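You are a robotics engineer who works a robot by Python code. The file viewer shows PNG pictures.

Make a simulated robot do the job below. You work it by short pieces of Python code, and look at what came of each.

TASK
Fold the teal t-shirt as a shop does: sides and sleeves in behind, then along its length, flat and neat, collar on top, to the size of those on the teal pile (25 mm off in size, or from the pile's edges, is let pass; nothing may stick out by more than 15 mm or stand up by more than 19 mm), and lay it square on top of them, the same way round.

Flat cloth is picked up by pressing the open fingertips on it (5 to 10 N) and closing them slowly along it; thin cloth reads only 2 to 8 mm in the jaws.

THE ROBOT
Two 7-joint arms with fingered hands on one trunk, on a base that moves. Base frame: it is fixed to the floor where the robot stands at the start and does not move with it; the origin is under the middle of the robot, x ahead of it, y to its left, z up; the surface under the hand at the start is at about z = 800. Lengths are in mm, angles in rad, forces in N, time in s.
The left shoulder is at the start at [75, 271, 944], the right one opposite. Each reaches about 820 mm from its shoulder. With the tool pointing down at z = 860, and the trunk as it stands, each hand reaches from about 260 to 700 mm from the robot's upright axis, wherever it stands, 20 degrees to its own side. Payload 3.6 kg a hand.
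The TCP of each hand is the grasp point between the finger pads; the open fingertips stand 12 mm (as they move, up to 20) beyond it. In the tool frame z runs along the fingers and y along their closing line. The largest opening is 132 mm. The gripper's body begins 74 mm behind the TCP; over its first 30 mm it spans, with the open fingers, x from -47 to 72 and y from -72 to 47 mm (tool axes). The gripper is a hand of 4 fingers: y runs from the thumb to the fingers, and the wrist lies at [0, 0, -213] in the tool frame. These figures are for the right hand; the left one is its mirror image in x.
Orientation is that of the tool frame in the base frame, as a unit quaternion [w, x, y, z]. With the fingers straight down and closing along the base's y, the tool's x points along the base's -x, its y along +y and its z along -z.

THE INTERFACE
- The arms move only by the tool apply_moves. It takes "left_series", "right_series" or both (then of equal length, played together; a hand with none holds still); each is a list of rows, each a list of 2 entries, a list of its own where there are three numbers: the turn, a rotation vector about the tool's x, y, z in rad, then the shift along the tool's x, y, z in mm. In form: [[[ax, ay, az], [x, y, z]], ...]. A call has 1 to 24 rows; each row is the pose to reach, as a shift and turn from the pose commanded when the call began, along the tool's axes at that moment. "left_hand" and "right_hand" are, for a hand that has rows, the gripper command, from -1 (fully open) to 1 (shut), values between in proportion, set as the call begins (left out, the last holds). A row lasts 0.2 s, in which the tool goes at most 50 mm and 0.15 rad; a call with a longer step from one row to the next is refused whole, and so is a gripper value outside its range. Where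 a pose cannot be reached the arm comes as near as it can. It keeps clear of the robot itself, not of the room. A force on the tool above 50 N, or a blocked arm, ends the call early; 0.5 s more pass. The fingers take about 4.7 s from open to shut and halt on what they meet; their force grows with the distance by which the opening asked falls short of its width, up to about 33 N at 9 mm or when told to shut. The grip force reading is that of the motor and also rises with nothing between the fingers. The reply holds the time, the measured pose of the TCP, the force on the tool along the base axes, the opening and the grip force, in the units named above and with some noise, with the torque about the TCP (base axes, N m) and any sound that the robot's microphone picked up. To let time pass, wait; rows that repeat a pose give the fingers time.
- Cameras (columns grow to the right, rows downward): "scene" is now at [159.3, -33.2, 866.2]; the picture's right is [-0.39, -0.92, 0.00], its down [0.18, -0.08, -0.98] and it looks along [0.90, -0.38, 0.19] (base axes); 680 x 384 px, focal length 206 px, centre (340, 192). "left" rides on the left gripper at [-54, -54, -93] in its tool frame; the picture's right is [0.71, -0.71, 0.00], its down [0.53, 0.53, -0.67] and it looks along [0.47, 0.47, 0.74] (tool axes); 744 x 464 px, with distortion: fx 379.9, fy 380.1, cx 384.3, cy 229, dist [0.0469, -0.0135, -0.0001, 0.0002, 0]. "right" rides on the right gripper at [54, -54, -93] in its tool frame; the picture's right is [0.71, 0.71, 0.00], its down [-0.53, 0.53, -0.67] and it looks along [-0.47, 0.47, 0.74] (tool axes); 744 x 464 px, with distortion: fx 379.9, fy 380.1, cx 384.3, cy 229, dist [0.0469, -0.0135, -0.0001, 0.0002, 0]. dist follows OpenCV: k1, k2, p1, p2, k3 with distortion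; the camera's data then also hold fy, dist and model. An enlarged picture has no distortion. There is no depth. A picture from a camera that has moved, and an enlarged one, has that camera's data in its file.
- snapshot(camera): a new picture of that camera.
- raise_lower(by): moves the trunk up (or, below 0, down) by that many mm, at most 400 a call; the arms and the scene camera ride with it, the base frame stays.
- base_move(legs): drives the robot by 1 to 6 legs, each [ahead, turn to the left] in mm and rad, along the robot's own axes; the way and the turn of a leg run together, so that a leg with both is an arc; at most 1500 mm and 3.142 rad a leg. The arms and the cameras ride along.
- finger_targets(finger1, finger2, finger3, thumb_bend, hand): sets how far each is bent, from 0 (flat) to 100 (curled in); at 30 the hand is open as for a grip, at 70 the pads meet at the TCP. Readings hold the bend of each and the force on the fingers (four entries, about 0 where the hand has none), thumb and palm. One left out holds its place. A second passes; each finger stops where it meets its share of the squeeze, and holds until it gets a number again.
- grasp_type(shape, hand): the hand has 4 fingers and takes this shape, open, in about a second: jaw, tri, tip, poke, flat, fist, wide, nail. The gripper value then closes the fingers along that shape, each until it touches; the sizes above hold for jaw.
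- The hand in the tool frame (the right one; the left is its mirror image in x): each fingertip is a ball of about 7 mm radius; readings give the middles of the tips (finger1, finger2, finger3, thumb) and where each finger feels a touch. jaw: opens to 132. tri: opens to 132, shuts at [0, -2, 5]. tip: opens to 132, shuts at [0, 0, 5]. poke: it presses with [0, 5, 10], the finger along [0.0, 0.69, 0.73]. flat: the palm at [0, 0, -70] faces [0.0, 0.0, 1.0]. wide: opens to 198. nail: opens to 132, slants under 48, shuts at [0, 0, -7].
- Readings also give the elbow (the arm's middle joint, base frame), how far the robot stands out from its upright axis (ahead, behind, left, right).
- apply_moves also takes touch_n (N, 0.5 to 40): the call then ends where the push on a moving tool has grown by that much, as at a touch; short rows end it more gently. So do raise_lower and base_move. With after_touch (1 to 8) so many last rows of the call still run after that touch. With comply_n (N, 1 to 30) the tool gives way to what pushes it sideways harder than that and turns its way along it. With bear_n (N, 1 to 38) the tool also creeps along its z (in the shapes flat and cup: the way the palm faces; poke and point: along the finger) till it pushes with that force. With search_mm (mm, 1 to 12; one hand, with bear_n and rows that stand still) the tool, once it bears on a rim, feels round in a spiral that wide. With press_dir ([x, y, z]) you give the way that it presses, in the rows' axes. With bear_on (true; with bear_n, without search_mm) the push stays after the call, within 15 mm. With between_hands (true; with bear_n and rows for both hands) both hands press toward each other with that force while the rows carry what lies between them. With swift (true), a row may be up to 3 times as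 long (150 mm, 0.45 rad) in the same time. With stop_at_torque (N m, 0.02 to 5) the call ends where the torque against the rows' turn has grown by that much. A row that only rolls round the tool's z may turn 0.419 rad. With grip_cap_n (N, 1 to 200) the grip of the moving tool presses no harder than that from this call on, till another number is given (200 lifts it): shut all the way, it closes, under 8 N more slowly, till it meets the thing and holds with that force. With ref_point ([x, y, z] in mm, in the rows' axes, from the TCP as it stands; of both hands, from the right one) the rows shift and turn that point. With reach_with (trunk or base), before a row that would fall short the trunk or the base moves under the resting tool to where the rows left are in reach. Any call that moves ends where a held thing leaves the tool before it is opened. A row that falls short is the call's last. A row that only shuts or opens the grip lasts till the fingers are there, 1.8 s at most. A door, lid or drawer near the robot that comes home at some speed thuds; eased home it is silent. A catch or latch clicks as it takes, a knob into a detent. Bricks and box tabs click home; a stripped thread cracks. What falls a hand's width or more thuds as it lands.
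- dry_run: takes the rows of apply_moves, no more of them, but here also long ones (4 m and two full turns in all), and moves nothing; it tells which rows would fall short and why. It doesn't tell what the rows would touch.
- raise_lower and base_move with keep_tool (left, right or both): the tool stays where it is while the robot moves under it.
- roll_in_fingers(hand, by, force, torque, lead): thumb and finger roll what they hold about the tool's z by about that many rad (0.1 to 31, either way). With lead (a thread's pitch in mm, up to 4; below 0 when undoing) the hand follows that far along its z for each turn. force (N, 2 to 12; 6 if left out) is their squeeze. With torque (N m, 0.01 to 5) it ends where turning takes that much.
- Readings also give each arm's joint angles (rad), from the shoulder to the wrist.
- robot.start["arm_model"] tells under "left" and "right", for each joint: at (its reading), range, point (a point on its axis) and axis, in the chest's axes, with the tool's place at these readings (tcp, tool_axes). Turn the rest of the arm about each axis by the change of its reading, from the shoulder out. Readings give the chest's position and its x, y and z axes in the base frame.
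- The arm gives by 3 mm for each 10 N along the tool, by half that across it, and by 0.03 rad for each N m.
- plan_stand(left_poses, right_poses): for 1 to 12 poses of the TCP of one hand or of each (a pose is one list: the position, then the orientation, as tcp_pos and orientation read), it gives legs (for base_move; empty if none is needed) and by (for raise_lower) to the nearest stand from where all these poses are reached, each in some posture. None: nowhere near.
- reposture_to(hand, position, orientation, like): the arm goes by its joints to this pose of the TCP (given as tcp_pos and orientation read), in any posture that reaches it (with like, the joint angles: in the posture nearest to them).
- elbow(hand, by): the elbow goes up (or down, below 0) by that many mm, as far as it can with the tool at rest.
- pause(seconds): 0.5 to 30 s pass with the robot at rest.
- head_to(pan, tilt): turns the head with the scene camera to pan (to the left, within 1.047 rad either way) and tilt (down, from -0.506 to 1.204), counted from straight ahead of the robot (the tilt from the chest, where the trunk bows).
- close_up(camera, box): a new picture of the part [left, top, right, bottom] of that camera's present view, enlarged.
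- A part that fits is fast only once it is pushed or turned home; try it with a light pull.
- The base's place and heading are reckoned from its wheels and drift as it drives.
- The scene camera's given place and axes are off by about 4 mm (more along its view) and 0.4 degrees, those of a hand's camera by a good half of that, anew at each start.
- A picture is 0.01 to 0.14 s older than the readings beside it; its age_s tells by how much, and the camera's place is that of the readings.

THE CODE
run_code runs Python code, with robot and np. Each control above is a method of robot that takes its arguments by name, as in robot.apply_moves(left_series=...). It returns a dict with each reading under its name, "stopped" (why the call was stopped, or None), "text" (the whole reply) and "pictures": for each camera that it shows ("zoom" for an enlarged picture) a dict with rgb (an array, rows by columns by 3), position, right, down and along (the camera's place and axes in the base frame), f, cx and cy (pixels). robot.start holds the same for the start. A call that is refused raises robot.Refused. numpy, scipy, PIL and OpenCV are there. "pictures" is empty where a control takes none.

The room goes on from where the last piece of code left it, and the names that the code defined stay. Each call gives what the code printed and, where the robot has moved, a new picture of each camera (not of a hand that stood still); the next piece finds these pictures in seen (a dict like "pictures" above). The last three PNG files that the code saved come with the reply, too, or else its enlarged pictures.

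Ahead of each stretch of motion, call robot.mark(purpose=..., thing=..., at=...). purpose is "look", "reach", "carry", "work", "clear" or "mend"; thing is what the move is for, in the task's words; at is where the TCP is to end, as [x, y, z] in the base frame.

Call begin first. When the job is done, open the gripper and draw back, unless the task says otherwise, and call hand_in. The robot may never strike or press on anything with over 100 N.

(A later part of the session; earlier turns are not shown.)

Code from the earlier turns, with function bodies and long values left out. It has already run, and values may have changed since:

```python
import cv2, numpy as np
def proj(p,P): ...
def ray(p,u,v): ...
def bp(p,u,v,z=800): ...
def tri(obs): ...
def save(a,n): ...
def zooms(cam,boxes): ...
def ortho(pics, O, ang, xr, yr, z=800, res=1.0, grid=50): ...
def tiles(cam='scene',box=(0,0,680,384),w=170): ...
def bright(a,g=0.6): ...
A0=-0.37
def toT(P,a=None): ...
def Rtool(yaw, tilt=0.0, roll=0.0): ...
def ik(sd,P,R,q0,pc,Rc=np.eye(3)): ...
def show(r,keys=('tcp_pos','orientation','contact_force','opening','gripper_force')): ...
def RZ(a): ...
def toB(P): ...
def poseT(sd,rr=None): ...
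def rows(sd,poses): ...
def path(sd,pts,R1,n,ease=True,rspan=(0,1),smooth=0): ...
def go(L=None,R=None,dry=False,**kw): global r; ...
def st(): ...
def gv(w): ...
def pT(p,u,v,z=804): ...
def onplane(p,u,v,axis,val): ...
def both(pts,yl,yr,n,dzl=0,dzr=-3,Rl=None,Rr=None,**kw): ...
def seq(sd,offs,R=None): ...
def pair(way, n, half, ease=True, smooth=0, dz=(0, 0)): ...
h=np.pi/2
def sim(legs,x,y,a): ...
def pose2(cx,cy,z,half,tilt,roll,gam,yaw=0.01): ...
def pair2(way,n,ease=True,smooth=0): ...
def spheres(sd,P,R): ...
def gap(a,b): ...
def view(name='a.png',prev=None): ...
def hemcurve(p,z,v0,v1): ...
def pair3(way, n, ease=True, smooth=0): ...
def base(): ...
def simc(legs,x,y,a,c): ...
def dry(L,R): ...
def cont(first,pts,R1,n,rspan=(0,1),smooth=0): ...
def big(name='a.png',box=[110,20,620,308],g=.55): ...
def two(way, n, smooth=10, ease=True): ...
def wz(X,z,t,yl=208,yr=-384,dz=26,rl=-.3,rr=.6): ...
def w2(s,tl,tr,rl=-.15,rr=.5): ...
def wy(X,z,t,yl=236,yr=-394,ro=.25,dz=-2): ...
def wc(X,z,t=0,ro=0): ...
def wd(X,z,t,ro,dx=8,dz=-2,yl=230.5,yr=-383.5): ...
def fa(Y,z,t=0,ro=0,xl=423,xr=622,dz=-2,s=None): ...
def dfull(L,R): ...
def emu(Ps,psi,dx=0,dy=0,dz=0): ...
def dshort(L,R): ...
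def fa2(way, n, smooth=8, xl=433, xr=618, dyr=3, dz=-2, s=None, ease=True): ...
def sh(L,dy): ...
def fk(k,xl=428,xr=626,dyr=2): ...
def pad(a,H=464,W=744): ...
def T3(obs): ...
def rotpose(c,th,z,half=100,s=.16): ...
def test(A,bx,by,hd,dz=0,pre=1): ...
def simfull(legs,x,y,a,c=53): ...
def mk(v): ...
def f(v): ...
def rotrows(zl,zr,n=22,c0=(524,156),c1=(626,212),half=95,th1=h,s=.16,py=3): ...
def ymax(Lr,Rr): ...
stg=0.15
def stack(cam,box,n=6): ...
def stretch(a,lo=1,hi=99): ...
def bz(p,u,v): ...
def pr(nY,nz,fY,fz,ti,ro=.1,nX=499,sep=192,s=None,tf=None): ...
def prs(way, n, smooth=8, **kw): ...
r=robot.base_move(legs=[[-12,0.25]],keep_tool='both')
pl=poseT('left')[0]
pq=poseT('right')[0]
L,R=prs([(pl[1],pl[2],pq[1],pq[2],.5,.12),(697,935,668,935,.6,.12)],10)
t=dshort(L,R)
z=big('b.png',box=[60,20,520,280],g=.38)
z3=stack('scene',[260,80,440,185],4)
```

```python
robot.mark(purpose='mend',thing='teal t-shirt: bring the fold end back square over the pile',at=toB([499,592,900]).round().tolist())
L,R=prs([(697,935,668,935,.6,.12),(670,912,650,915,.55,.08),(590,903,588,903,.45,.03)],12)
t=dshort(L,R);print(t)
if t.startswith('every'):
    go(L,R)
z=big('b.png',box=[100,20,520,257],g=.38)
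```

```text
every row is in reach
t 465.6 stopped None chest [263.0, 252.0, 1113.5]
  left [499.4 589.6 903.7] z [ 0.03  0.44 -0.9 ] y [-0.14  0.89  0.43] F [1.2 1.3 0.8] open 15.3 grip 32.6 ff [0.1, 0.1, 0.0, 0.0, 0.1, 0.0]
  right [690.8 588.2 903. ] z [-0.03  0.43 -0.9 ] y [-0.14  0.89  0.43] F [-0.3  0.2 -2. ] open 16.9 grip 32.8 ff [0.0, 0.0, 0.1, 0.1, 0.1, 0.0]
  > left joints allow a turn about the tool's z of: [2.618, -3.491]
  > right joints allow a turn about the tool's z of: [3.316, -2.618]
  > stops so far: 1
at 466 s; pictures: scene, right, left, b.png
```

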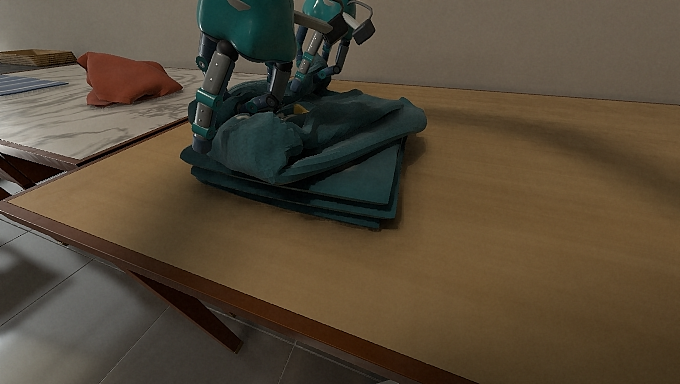

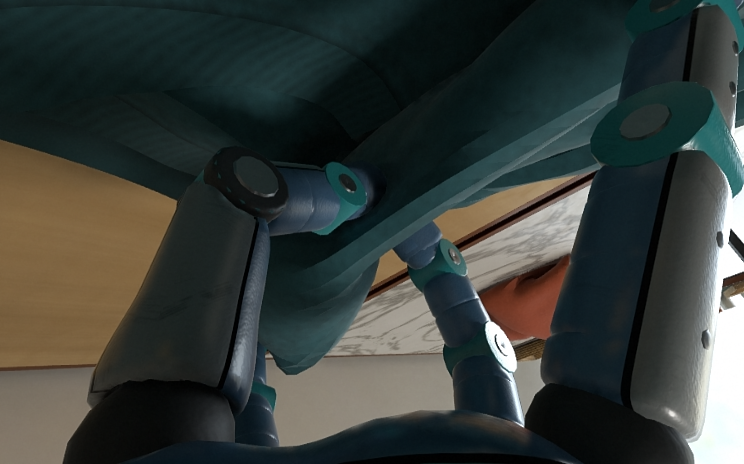

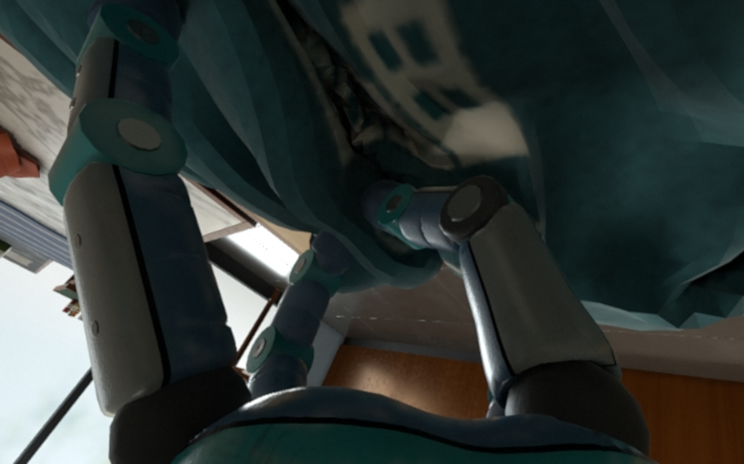

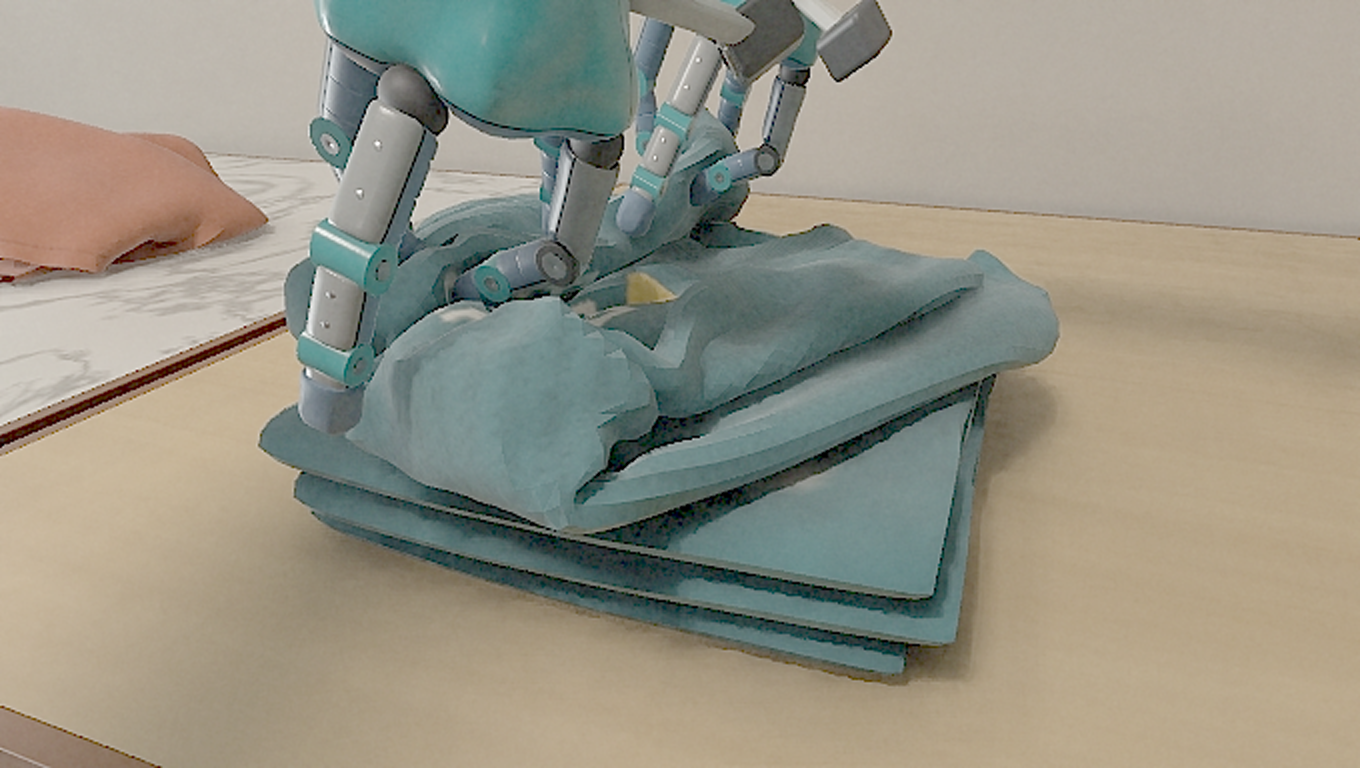

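```python
st()
S={c:robot.snapshot(camera=c)['pictures'][c] for c in ['scene','left','right']}
big('a.png',[110,20,620,308])
save(bright(S['left']['rgb'],.7),'b.png');save(bright(S['right']['rgb'],.7),'c.png')
print(toT(S['scene']['position']))
```

```text
t 465.6 stopped None chest [263.0, 252.0, 1113.5]
  left [499.4 589.6 903.7] z [ 0.03  0.44 -0.9 ] y [-0.14  0.89  0.43] F [1.2 1.3 0.8] open 15.3 grip 32.6 ff [0.1, 0.1, 0.0, 0.0, 0.1, 0.0]
  right [690.8 588.2 903. ] z [-0.03  0.43 -0.9 ] y [-0.14  0.89  0.43] F [-0.3  0.2 -2. ] open 16.9 grip 32.8 ff [0.0, 0.0, 0.1, 0.1, 0.1, 0.0]
  > left joints allow a turn about the tool's z of: [2.618, -3.491]
  > right joints allow a turn about the tool's z of: [3.316, -2.618]
  > stops so far: 1
[292.88624197 393.32986063 995.7       ]
at 470 s; pictures: a.png, b.png, c.png
```

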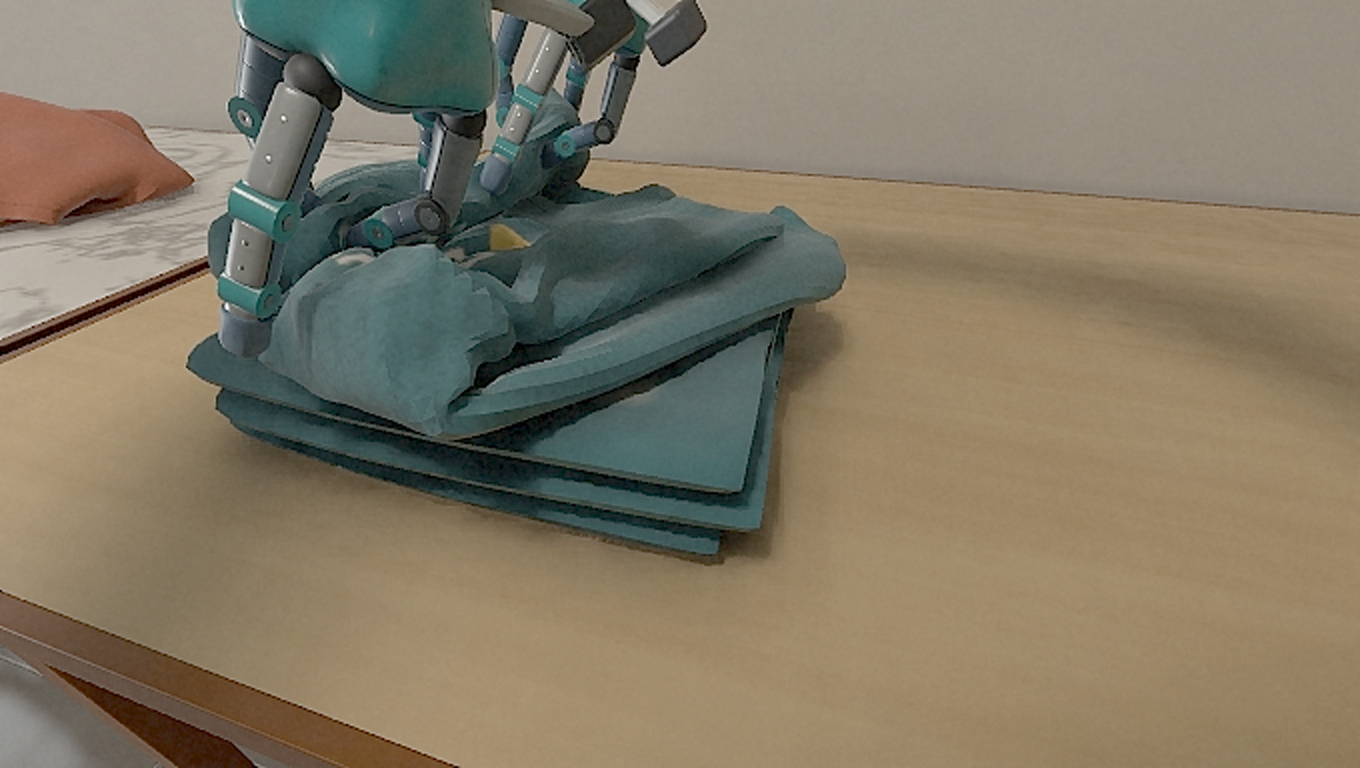

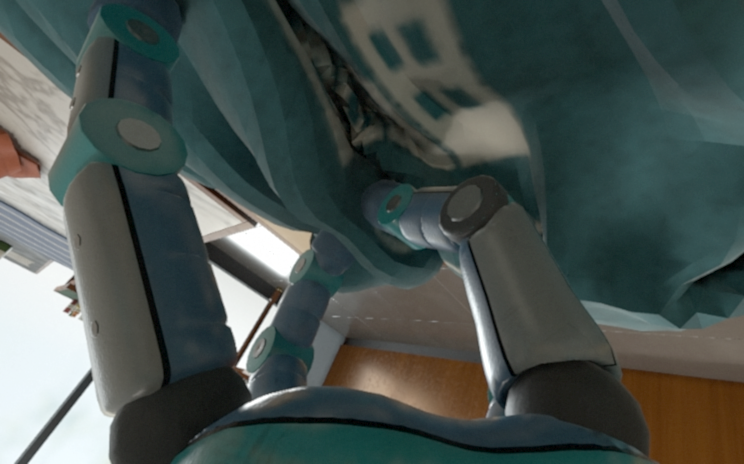

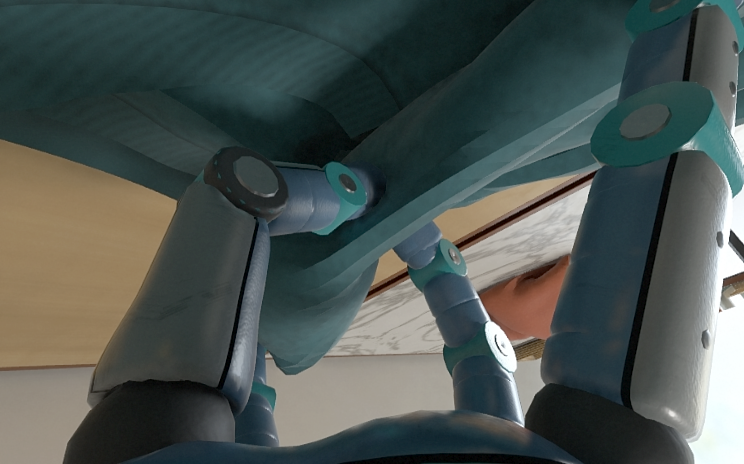

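```python
import time
z1=big('a.png',[280,45,450,141],.5)
z2=big('b.png',[170,85,340,190],.5)
sc=S['scene']
def a2s(x,y): return 110+x*510/1360,20+y*288/768
for nm,(x,y),zs in [('hemR bulge',(845,270),(865,880)),('hem corner',(783,208),(875,890)),('top flap end',(783,230),(880,895)),('top flap near',(530,342),(875,890)),('shoulder',(660,187),(885,900)),('fold Rcorner',(440,435),(857,865)),('left bump',(210,245),(880,900)),('pile nearR',(743,490),(850,855)),('pile nearL',(188,365),(850,855))]:
    print(nm,[pT(sc,*a2s(x,y),z) for z in zs])
```

```text
hemR bulge [array([657.2, 368.9, 865. ]), array([615.4, 371.7, 880. ])]
hem corner [array([739.5, 417.3, 875. ]), array([684. , 414.3, 890. ])]
top flap end [array([672.5, 411.1, 880. ]), array([623.3, 408.8, 895. ])]
top flap near [array([492.3, 503.4, 875. ]), array([467.5, 489.8, 890. ])]
shoulder [array([725.9, 508.2, 885. ]), array([667.2, 492.7, 900. ])]
fold Rcorner [array([438.1, 519.9, 857. ]), array([429.7, 512.6, 865. ])]
left bump [array([529.4, 734.3, 880. ]), array([488.5, 675.3, 900. ])]
pile nearR [array([454.3, 397.1, 850. ]), array([448.7, 396.9, 855. ])]
pile nearL [array([453.1, 681.3, 850. ]), array([447.6, 671.4, 855. ])]
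at 470 s; pictures: a.png, b.png
```

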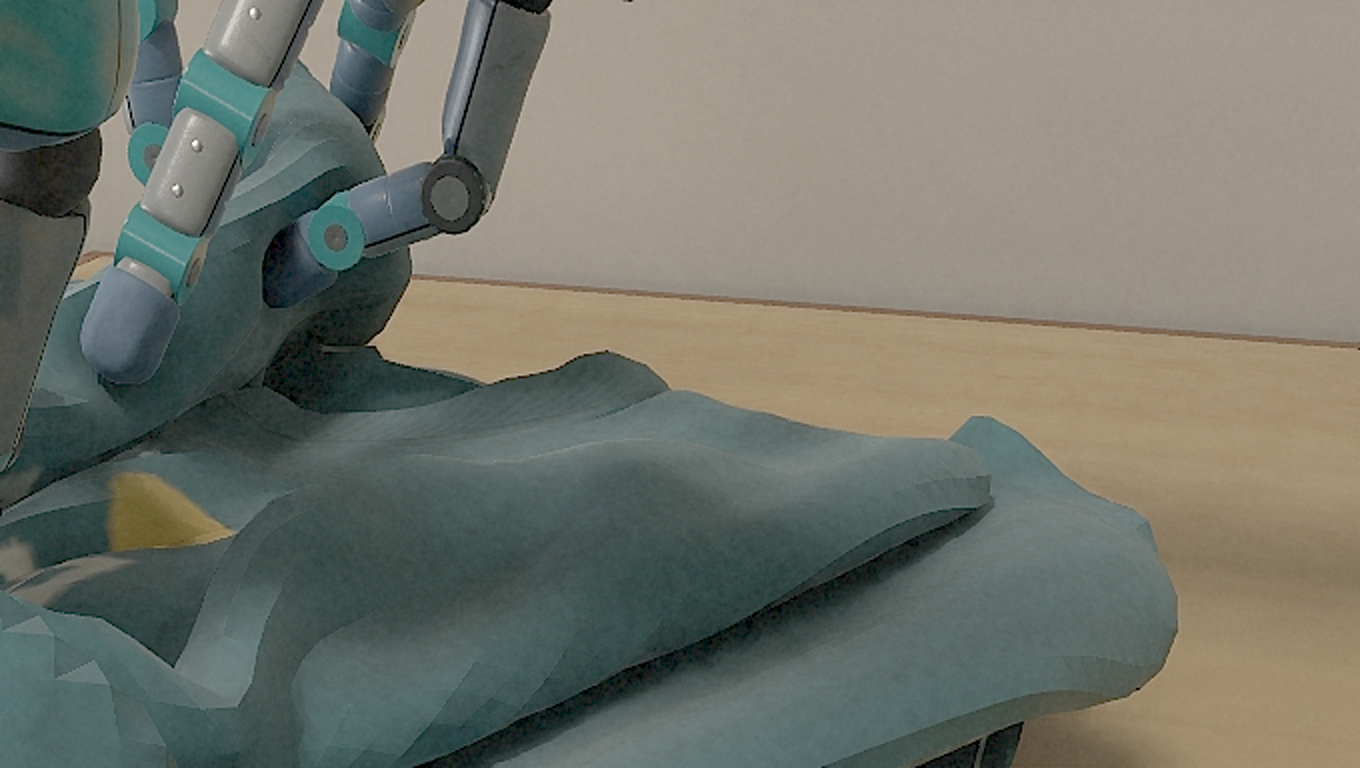

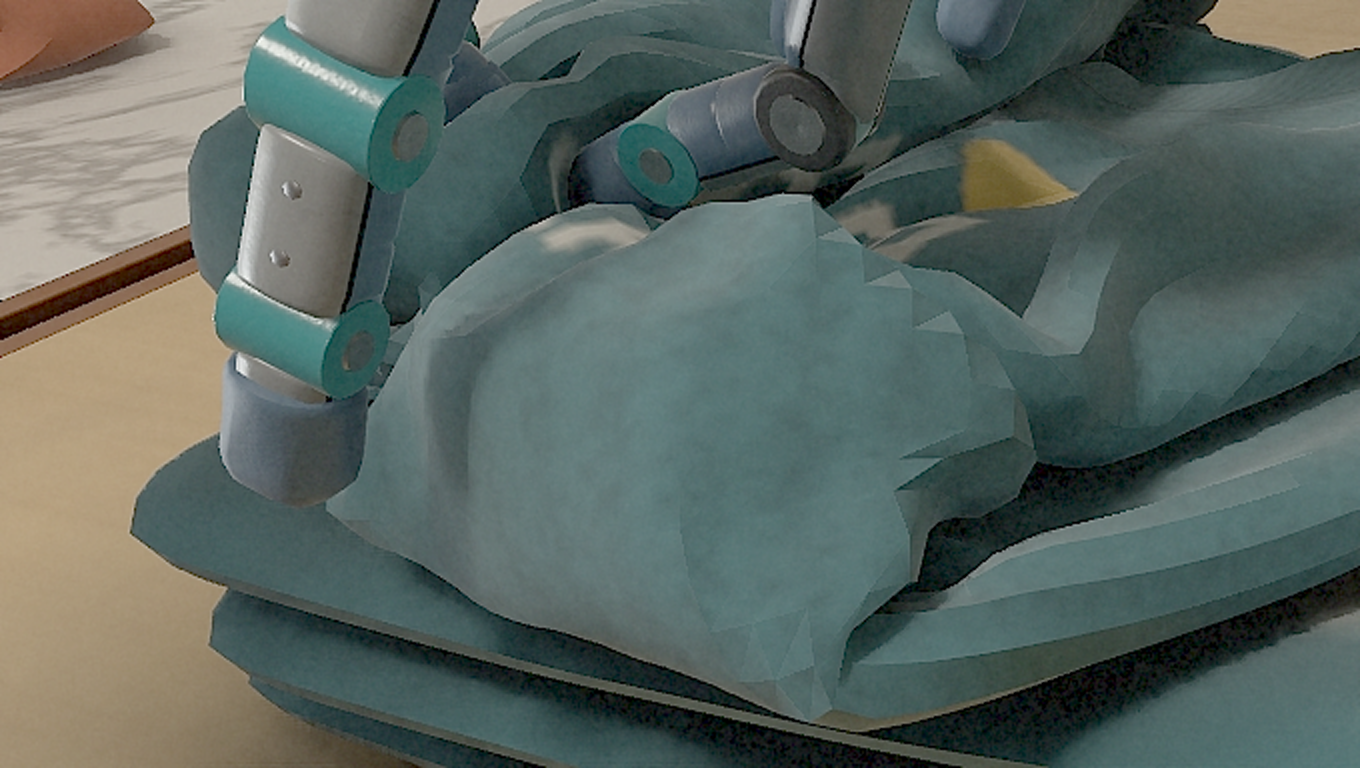

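```python
robot.mark(purpose="mend",thing="teal t-shirt (let go of the crumpled pack)",at=toB([500,620,1030]).round().tolist())
PL,RL=poseT('left');PR,RR=poseT('right')
L=path('left',[PL+[0,35,2]],None,4)+[(PL+[0,35,2],RL)]*0
R=path('right',[PR+[0,35,2]],None,4)
go(L,R)
L=seq('left',[[0,0,0],[0,1,1],[0,2,2],[0,3,3],[0,4,4],[0,5,5],[0,6,6],[0,7,8],[0,8,10],[0,8,14]])
R=seq('right',[[0,0,0],[0,1,1],[0,2,2],[0,3,3],[0,4,4],[0,5,5],[0,6,6],[0,7,8],[0,8,10],[0,8,14]])
L=cont(L,[L[-1][0]+[0,-15,60],[500,580,1040]],Rtool(h+stg,0.2),8,smooth=15)
R=cont(R,[R[-1][0]+[0,-15,60],[700,560,1040]],Rtool(h+stg,0.2),8,smooth=15)
print(dshort(L,R),min(gap(a,b) for a,b in zip(L,R)))
go(L,R,left_hand=gv(70),right_hand=gv(70))
big('a.png',[110,20,620,308])
```

```text
t 470.8 stopped None chest [262.9, 252.0, 1113.5]
  left [499.4 624.7 905.8] z [ 0.03  0.44 -0.9 ] y [-0.14  0.89  0.43] F [1.1 0.7 0.3] open 15.3 grip 32.6 ff [0.1, 0.0, 0.0, 0.0, 0.0, 0.0]
  right [690.6 622.6 904.8] z [-0.03  0.43 -0.9 ] y [-0.14  0.89  0.43] F [ 0.2 -0.2 -2. ] open 16.9 grip 33.3 ff [0.0, 0.1, 0.0, 0.1, 0.1, 0.0]
  > left joints allow a turn about the tool's z of: [2.443, -3.491]
  > right joints allow a turn about the tool's z of: [3.491, -2.618]
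  > stops so far: 1
every row is in reach 26.3
t 475.5 stopped None chest [262.5, 251.8, 1116.2]
  left [ 500.2  580.1 1040.6] z [-0.03  0.2  -0.98] y [-0.15  0.97  0.2 ] F [ 0.3  0.3 -0.4] open 69.5 grip 0.0 ff [0.0, 0.0, 0.0, 0.0, 0.0, 0.0]
  right [ 700.4  560.  1040.8] z [-0.03  0.2  -0.98] y [-0.15  0.97  0.2 ] F [ 0.2  0.2 -1.2] open 71.0 grip 0.1 ff [0.0, 0.0, 0.0, 0.1, 0.0, 0.0]
  > left joints allow a turn about the tool's z of: [2.443, -4.189]
  > right joints allow a turn about the tool's z of: [3.491, -2.618]
  > stops so far: 1
at 476 s; pictures: scene, right, left, a.png
```

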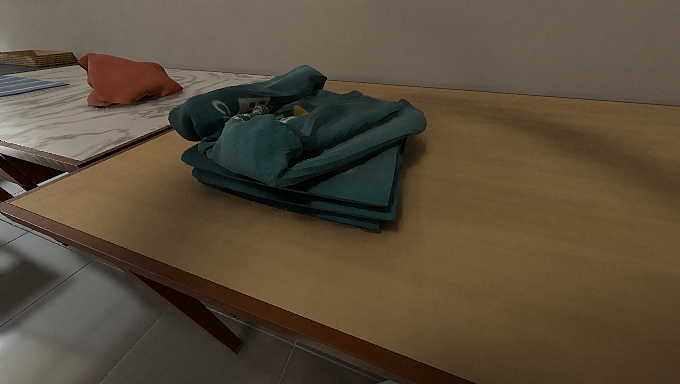

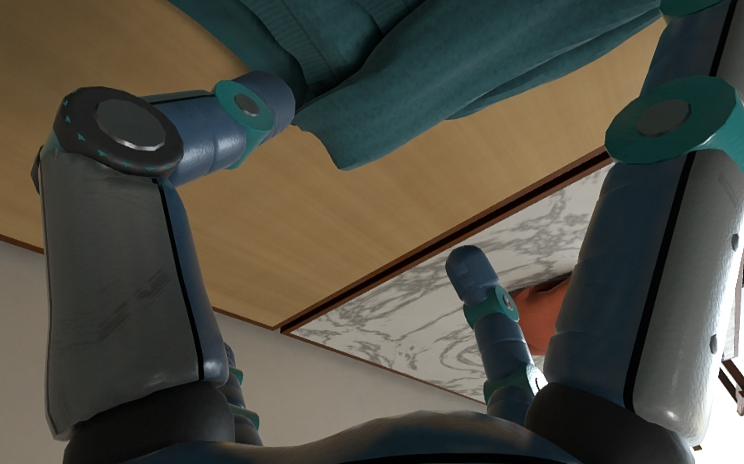

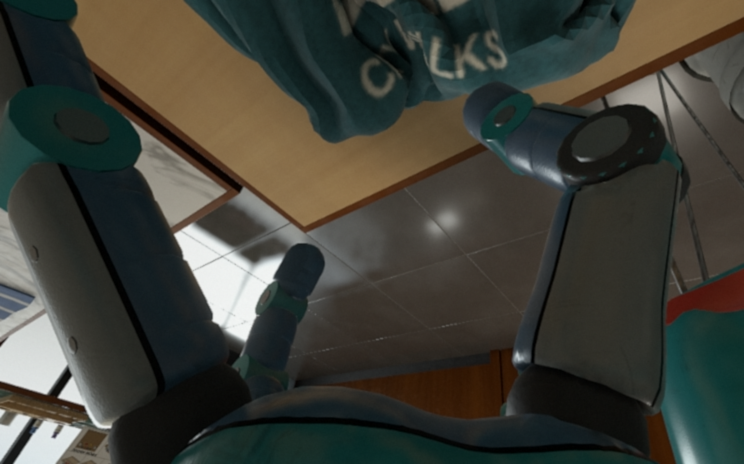

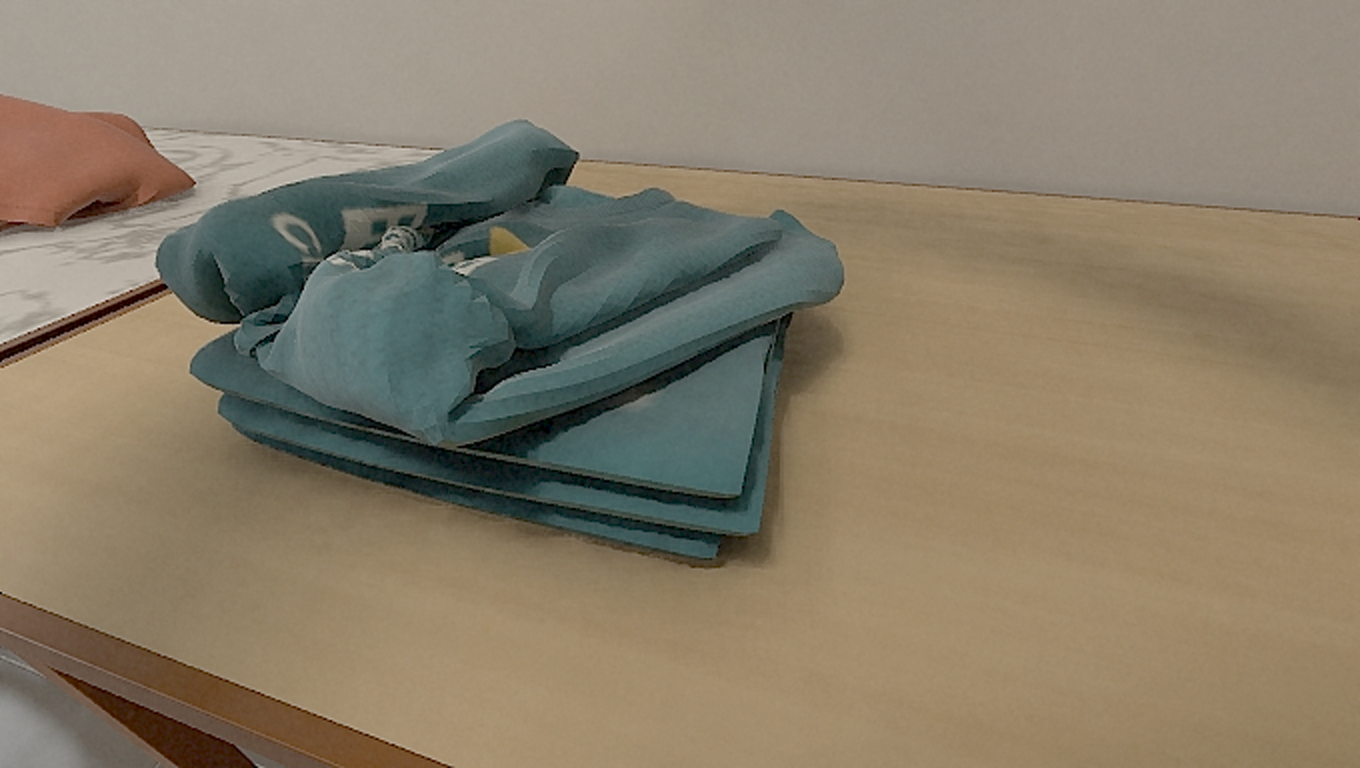

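```python
st();print(base())
sc0=seen['scene'];zA=stack('scene',[280,45,450,141],4)
for k in r: 
    if k not in('pictures','text'): print(k,':',r[k])
```

```text
t 475.5 stopped None chest [262.5, 251.8, 1116.2]
  left [ 500.2  580.1 1040.6] z [-0.03  0.2  -0.98] y [-0.15  0.97  0.2 ] F [ 0.3  0.3 -0.4] open 69.5 grip 0.0 ff [0.0, 0.0, 0.0, 0.0, 0.0, 0.0]
  right [ 700.4  560.  1040.8] z [-0.03  0.2  -0.98] y [-0.15  0.97  0.2 ] F [ 0.2  0.2 -1.2] open 71.0 grip 0.1 ff [0.0, 0.0, 0.0, 0.1, 0.0, 0.0]
  > left joints allow a turn about the tool's z of: [2.443, -4.189]
  > right joints allow a turn about the tool's z of: [3.491, -2.618]
  > stops so far: 1
(np.float64(145.1), np.float64(327.2), 0.54)
stopped : None
time : 475.5
left_tcp_pos : [676.1, 360.0, 1040.6]
left_orientation : [0.012, 0.107, 0.989, 0.099]
left_contact_force : [0.4, 0.2, -0.4]
left_torque : [-0.02, 0.06, 0.01]
left_opening : 69.5
left_gripper_force : 0.0
left_shape : tip
left_bend : [5.0, 49.0, 5.0, 49.0]
left_finger forces : [0.0, 0.0, 0.0, 0.0, 0.0, 0.0]
left_fingertips : [[-95.6, 0.3, -9.7], [-0.5, 42.2, 4.6], [96.5, -0.1, -10.4], [0.3, -41.2, 5.4]]
left_joint angles : [1.897, 0.506, -1.335, 1.525, -1.351, 1.742, -0.552]
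left_elbow : [546.9, 583.0, 1241.1]
right_tcp_pos : [855.5, 268.8, 1040.8]
right_orientation : [0.013, 0.108, 0.989, 0.101]
right_contact_force : [0.3, 0.1, -1.2]
right_torque : [0.02, 0.04, 0.01]
right_opening : 71.0
right_gripper_force : 0.1
right_shape : tip
right_bend : [9.0, 49.0, 6.0, 48.0]
right_finger forces : [0.0, 0.0, 0.0, 0.1, 0.0, 0.0]
right_fingertips : [[91.7, 0.4, -6.2], [0.2, 43.1, 5.6], [-96.1, -0.4, -9.4], [-0.9, -41.7, 5.3]]
right_joint angles : [1.768, 0.543, -1.295, 0.934, 1.815, -1.522, -0.41]
right_elbow : [652.8, 14.0, 1206.0]
left joints allow a turn about the tool's z of : [2.443, -4.189]
right joints allow a turn about the tool's z of : [3.491, -2.618]
trunk travel left (down, up) : [-391.0, 285.0]
robot x, y, heading : [253.6, 252.6, 0.17]
stands out : [700.0, 250.0, 350.0, 370.0]
chest position : [262.5, 251.8, 1116.2]
chest axes : [[0.9847, 0.1691, -0.0418], [-0.1693, 0.9856, 0.0001], [0.0412, 0.0069, 0.9991]]
head pan, tilt : [-0.202, 0.702]
stops so far : 1
at 476 s; pictures: 808_zoom.png, 809_zoom.png, 810_zoom.png
```

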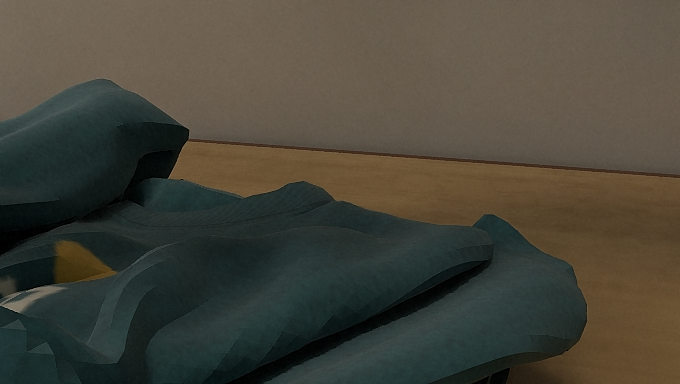

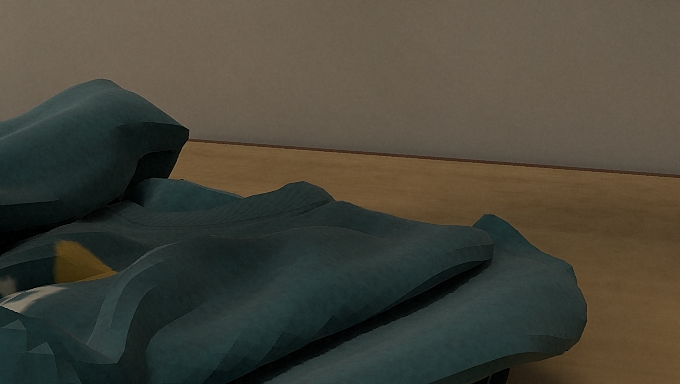

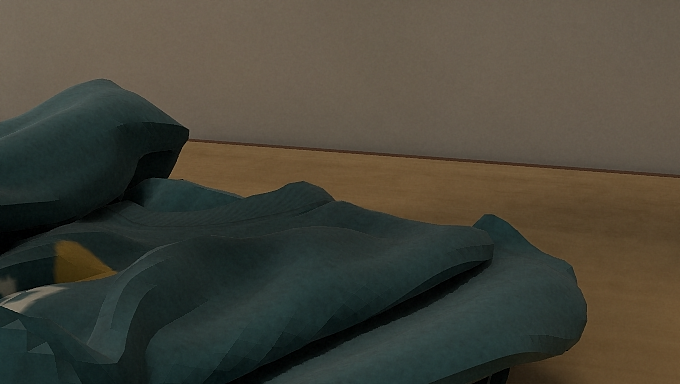

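```python
robot.mark(purpose="mend",thing="teal t-shirt (reach for its shoulder and hem corner)",at=toB([690,440,960]).round().tolist())
r=robot.raise_lower(by=130);r=robot.base_move(legs=[[0,-0.42]]);st();print(base())
r=robot.head_to(pan=0.0,tilt=0.7)
sc1=robot.snapshot(camera='scene')['pictures']['scene']
z1=big('a.png',[180,90,480,259],.5)
```

```text
t 479.7 stopped None chest [264.7, 269.6, 1242.0]
  left [ 574.   435.7 1169.7] z [ 0.05  0.19 -0.98] y [0.26 0.95 0.2 ] F [0.3 0.2 0.2] open 69.5 grip 0.0 ff [0.0, 0.0, 0.0, 0.1, 0.1, 0.1]
  right [ 749.6  336.7 1169.8] z [ 0.06  0.2  -0.98] y [0.26 0.94 0.2 ] F [ 0.2  0.2 -1.2] open 71.0 grip 0.2 ff [0.0, 0.0, 0.0, 0.0, 0.1, 0.0]
  > stops so far: 1
(np.float64(144.0), np.float64(347.1), 0.121)
at 481 s; pictures: scene, right, left, a.png
```

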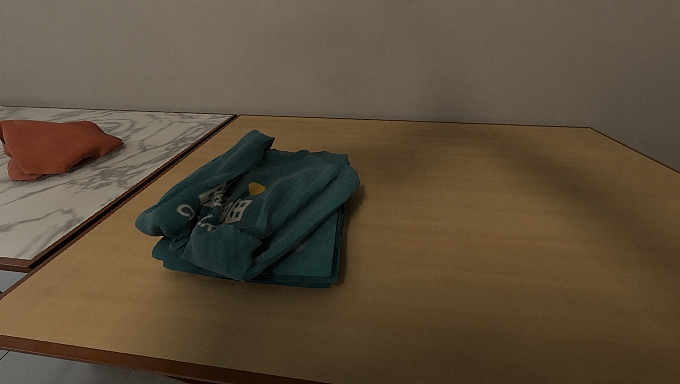

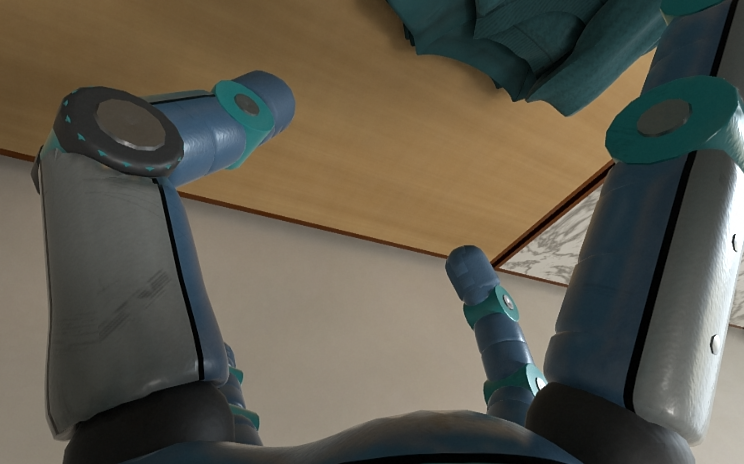

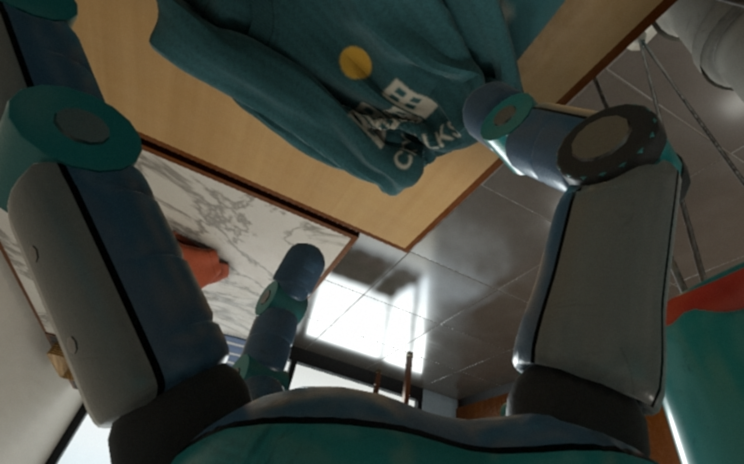

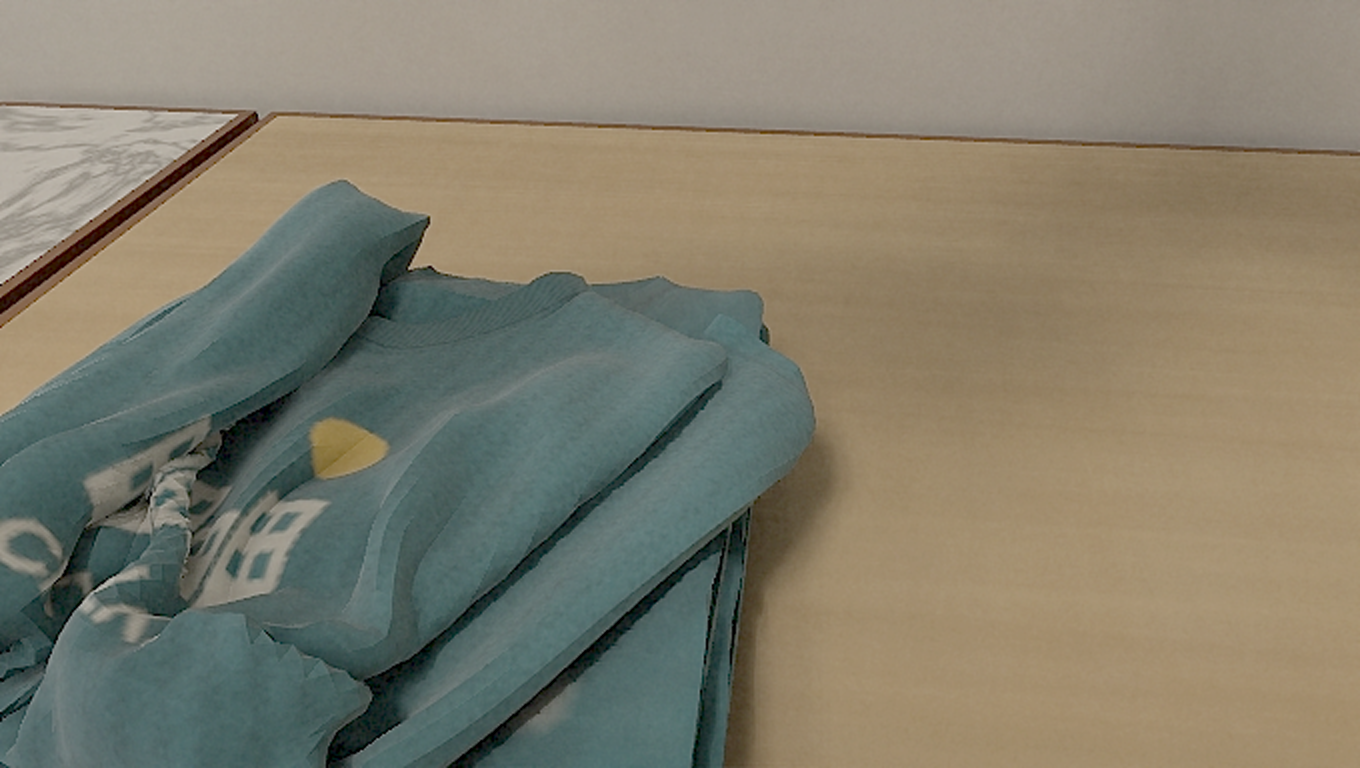

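```python
zB=stack('scene',[280,130,400,198],6)
save(cv2.resize(bright(zB['f32']*1.3,.5).clip(0,255),None,fx=2,fy=2,interpolation=cv2.INTER_CUBIC),'a.png')
tl=tiles('scene',(120,115,380,300),w=140)
img,raw=ortho(tl,(0,0),A0,(400,860),(320,800),z=880,res=0.5,grid=50);save(bright(img,.8),'b.png')
zr=robot.close_up(camera='right',box=[370,0,690,200])['pictures']['zoom'];save(cv2.resize(bright(zr['rgb'],.5),None,fx=1.7,fy=1.7,interpolation=cv2.INTER_CUBIC),'c.png')
for nm,a,b in [('sh corner',(490,238),(724,356)),('hem flap tip',(486,214),(720,315)),('neck tip',(333,201),(588,288)),('neck top',(303,181),(560,272)),('hem bulge',(588,318),(816,420))]:
    print(nm,T3([(zA,*a),(z1,b[0]/2,b[1]/2)]))
```

```text
sh corner (array([660.9, 412.2, 888.6]), array([0.5, 0.5]))
hem flap tip (array([697.2, 418.3, 887.8]), array([0., 0.]))
neck tip (array([734.6, 495.9, 876.5]), array([1.7, 1.7]))
neck top (array([736.2, 511.8, 884.1]), array([2.7, 2.7]))
hem bulge (array([647.9, 367.7, 865.7]), array([0.1, 0.1]))
at 481 s; pictures: a.png, b.png, c.png
```

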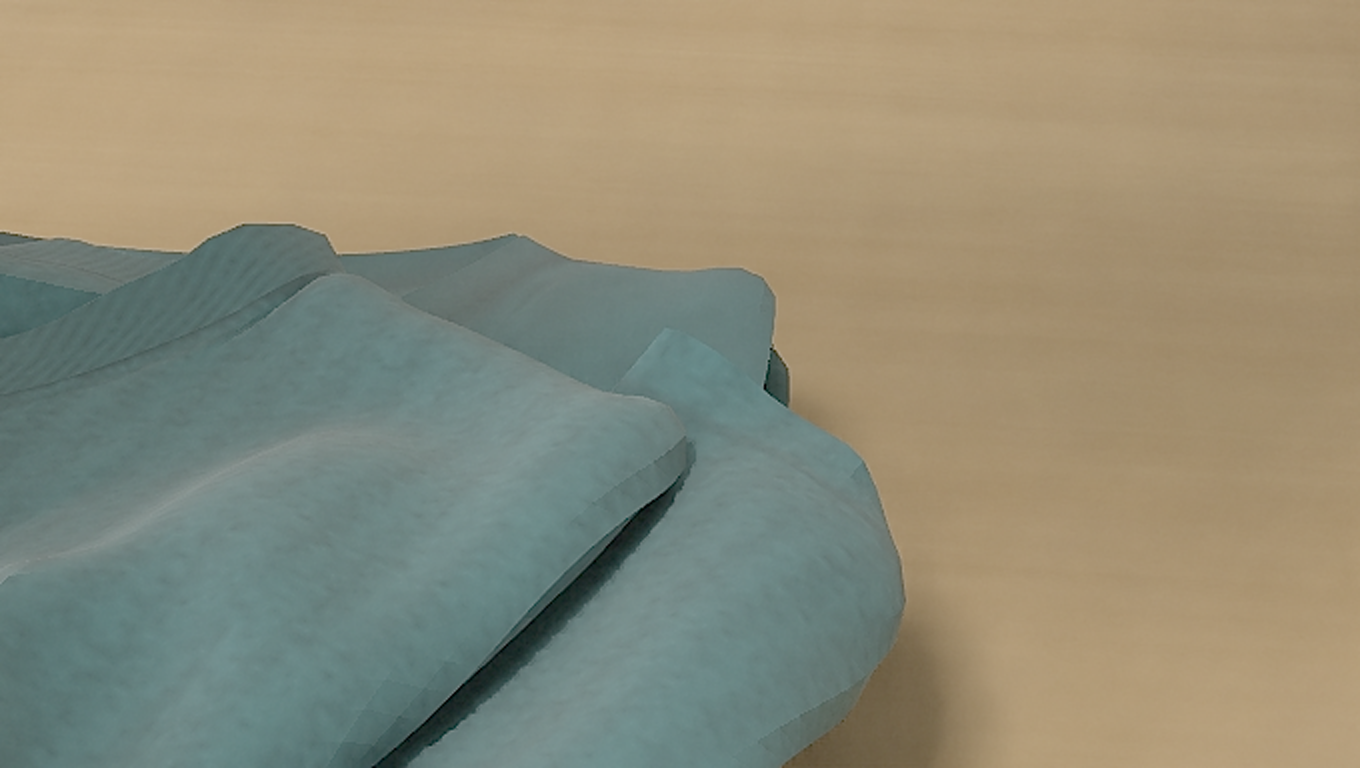

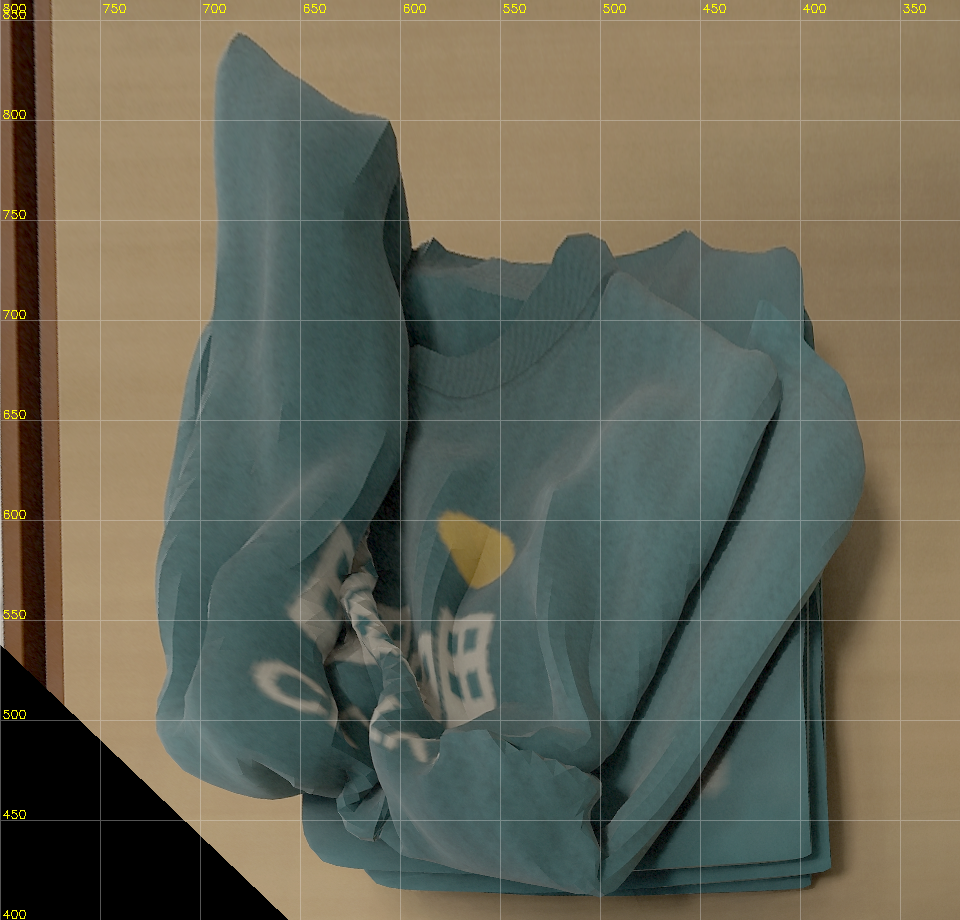

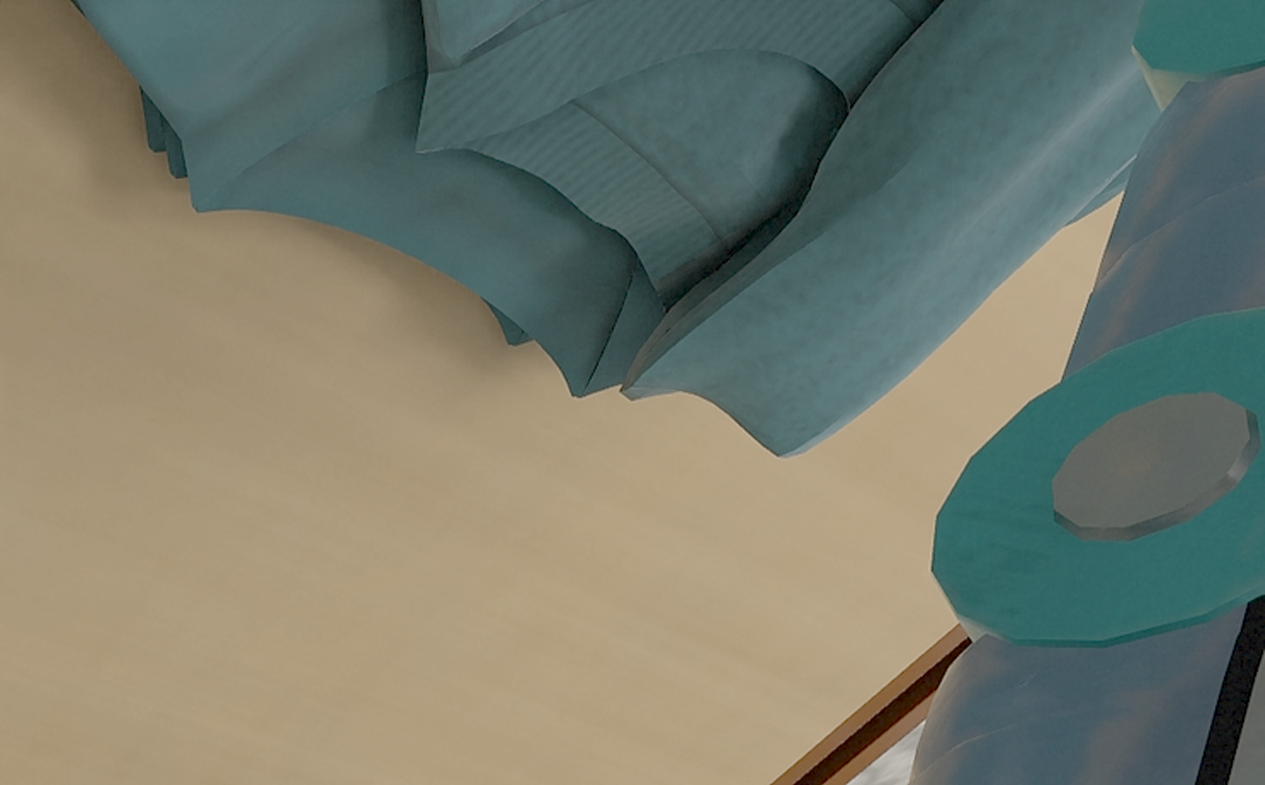

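```python
robot.mark(purpose="mend",thing="teal t-shirt (pinch its right shoulder)",at=toB([634,459,880]).round().tolist())
L=path('left',[[620,470,1020],[634,459,960],[634,459,915]],Rtool(-0.51),18,rspan=(0,.85),smooth=20)
R=path('right',[[680,200,1120],[600,190,1000]],Rtool(0.9,0.35),18,smooth=30)
print(dshort(L,R),min(gap(a,b) for a,b in zip(L,R)))
go(L,R,left_hand=gv(56),right_hand=gv(80))
big('a.png',[180,90,480,259],.5)
```

```text
every row is in reach 46.8
t 485.4 stopped None chest [263.3, 269.9, 1241.6]
  left [634.4 459.6 915.1] z [ 0.  0. -1.] y [ 0.87 -0.49  0.  ] F [0.3 0.  0. ] open 55.9 grip 0.0 ff [0.1, 0.0, 0.0, 0.0, 0.0, 0.0]
  right [600.7 190.2 999.5] z [ 0.21  0.26 -0.94] y [0.58 0.74 0.34] F [ 0.4  0.4 -1.3] open 79.3 grip 0.0 ff [0.0, 0.0, 0.0, 0.0, 0.1, 0.1]
  > left joints allow a turn about the tool's z of: [0.349, -5.76]
  > right joints allow a turn about the tool's z of: [2.967, -3.491]
  > stops so far: 1
at 485 s; pictures: scene, right, left, a.png
```

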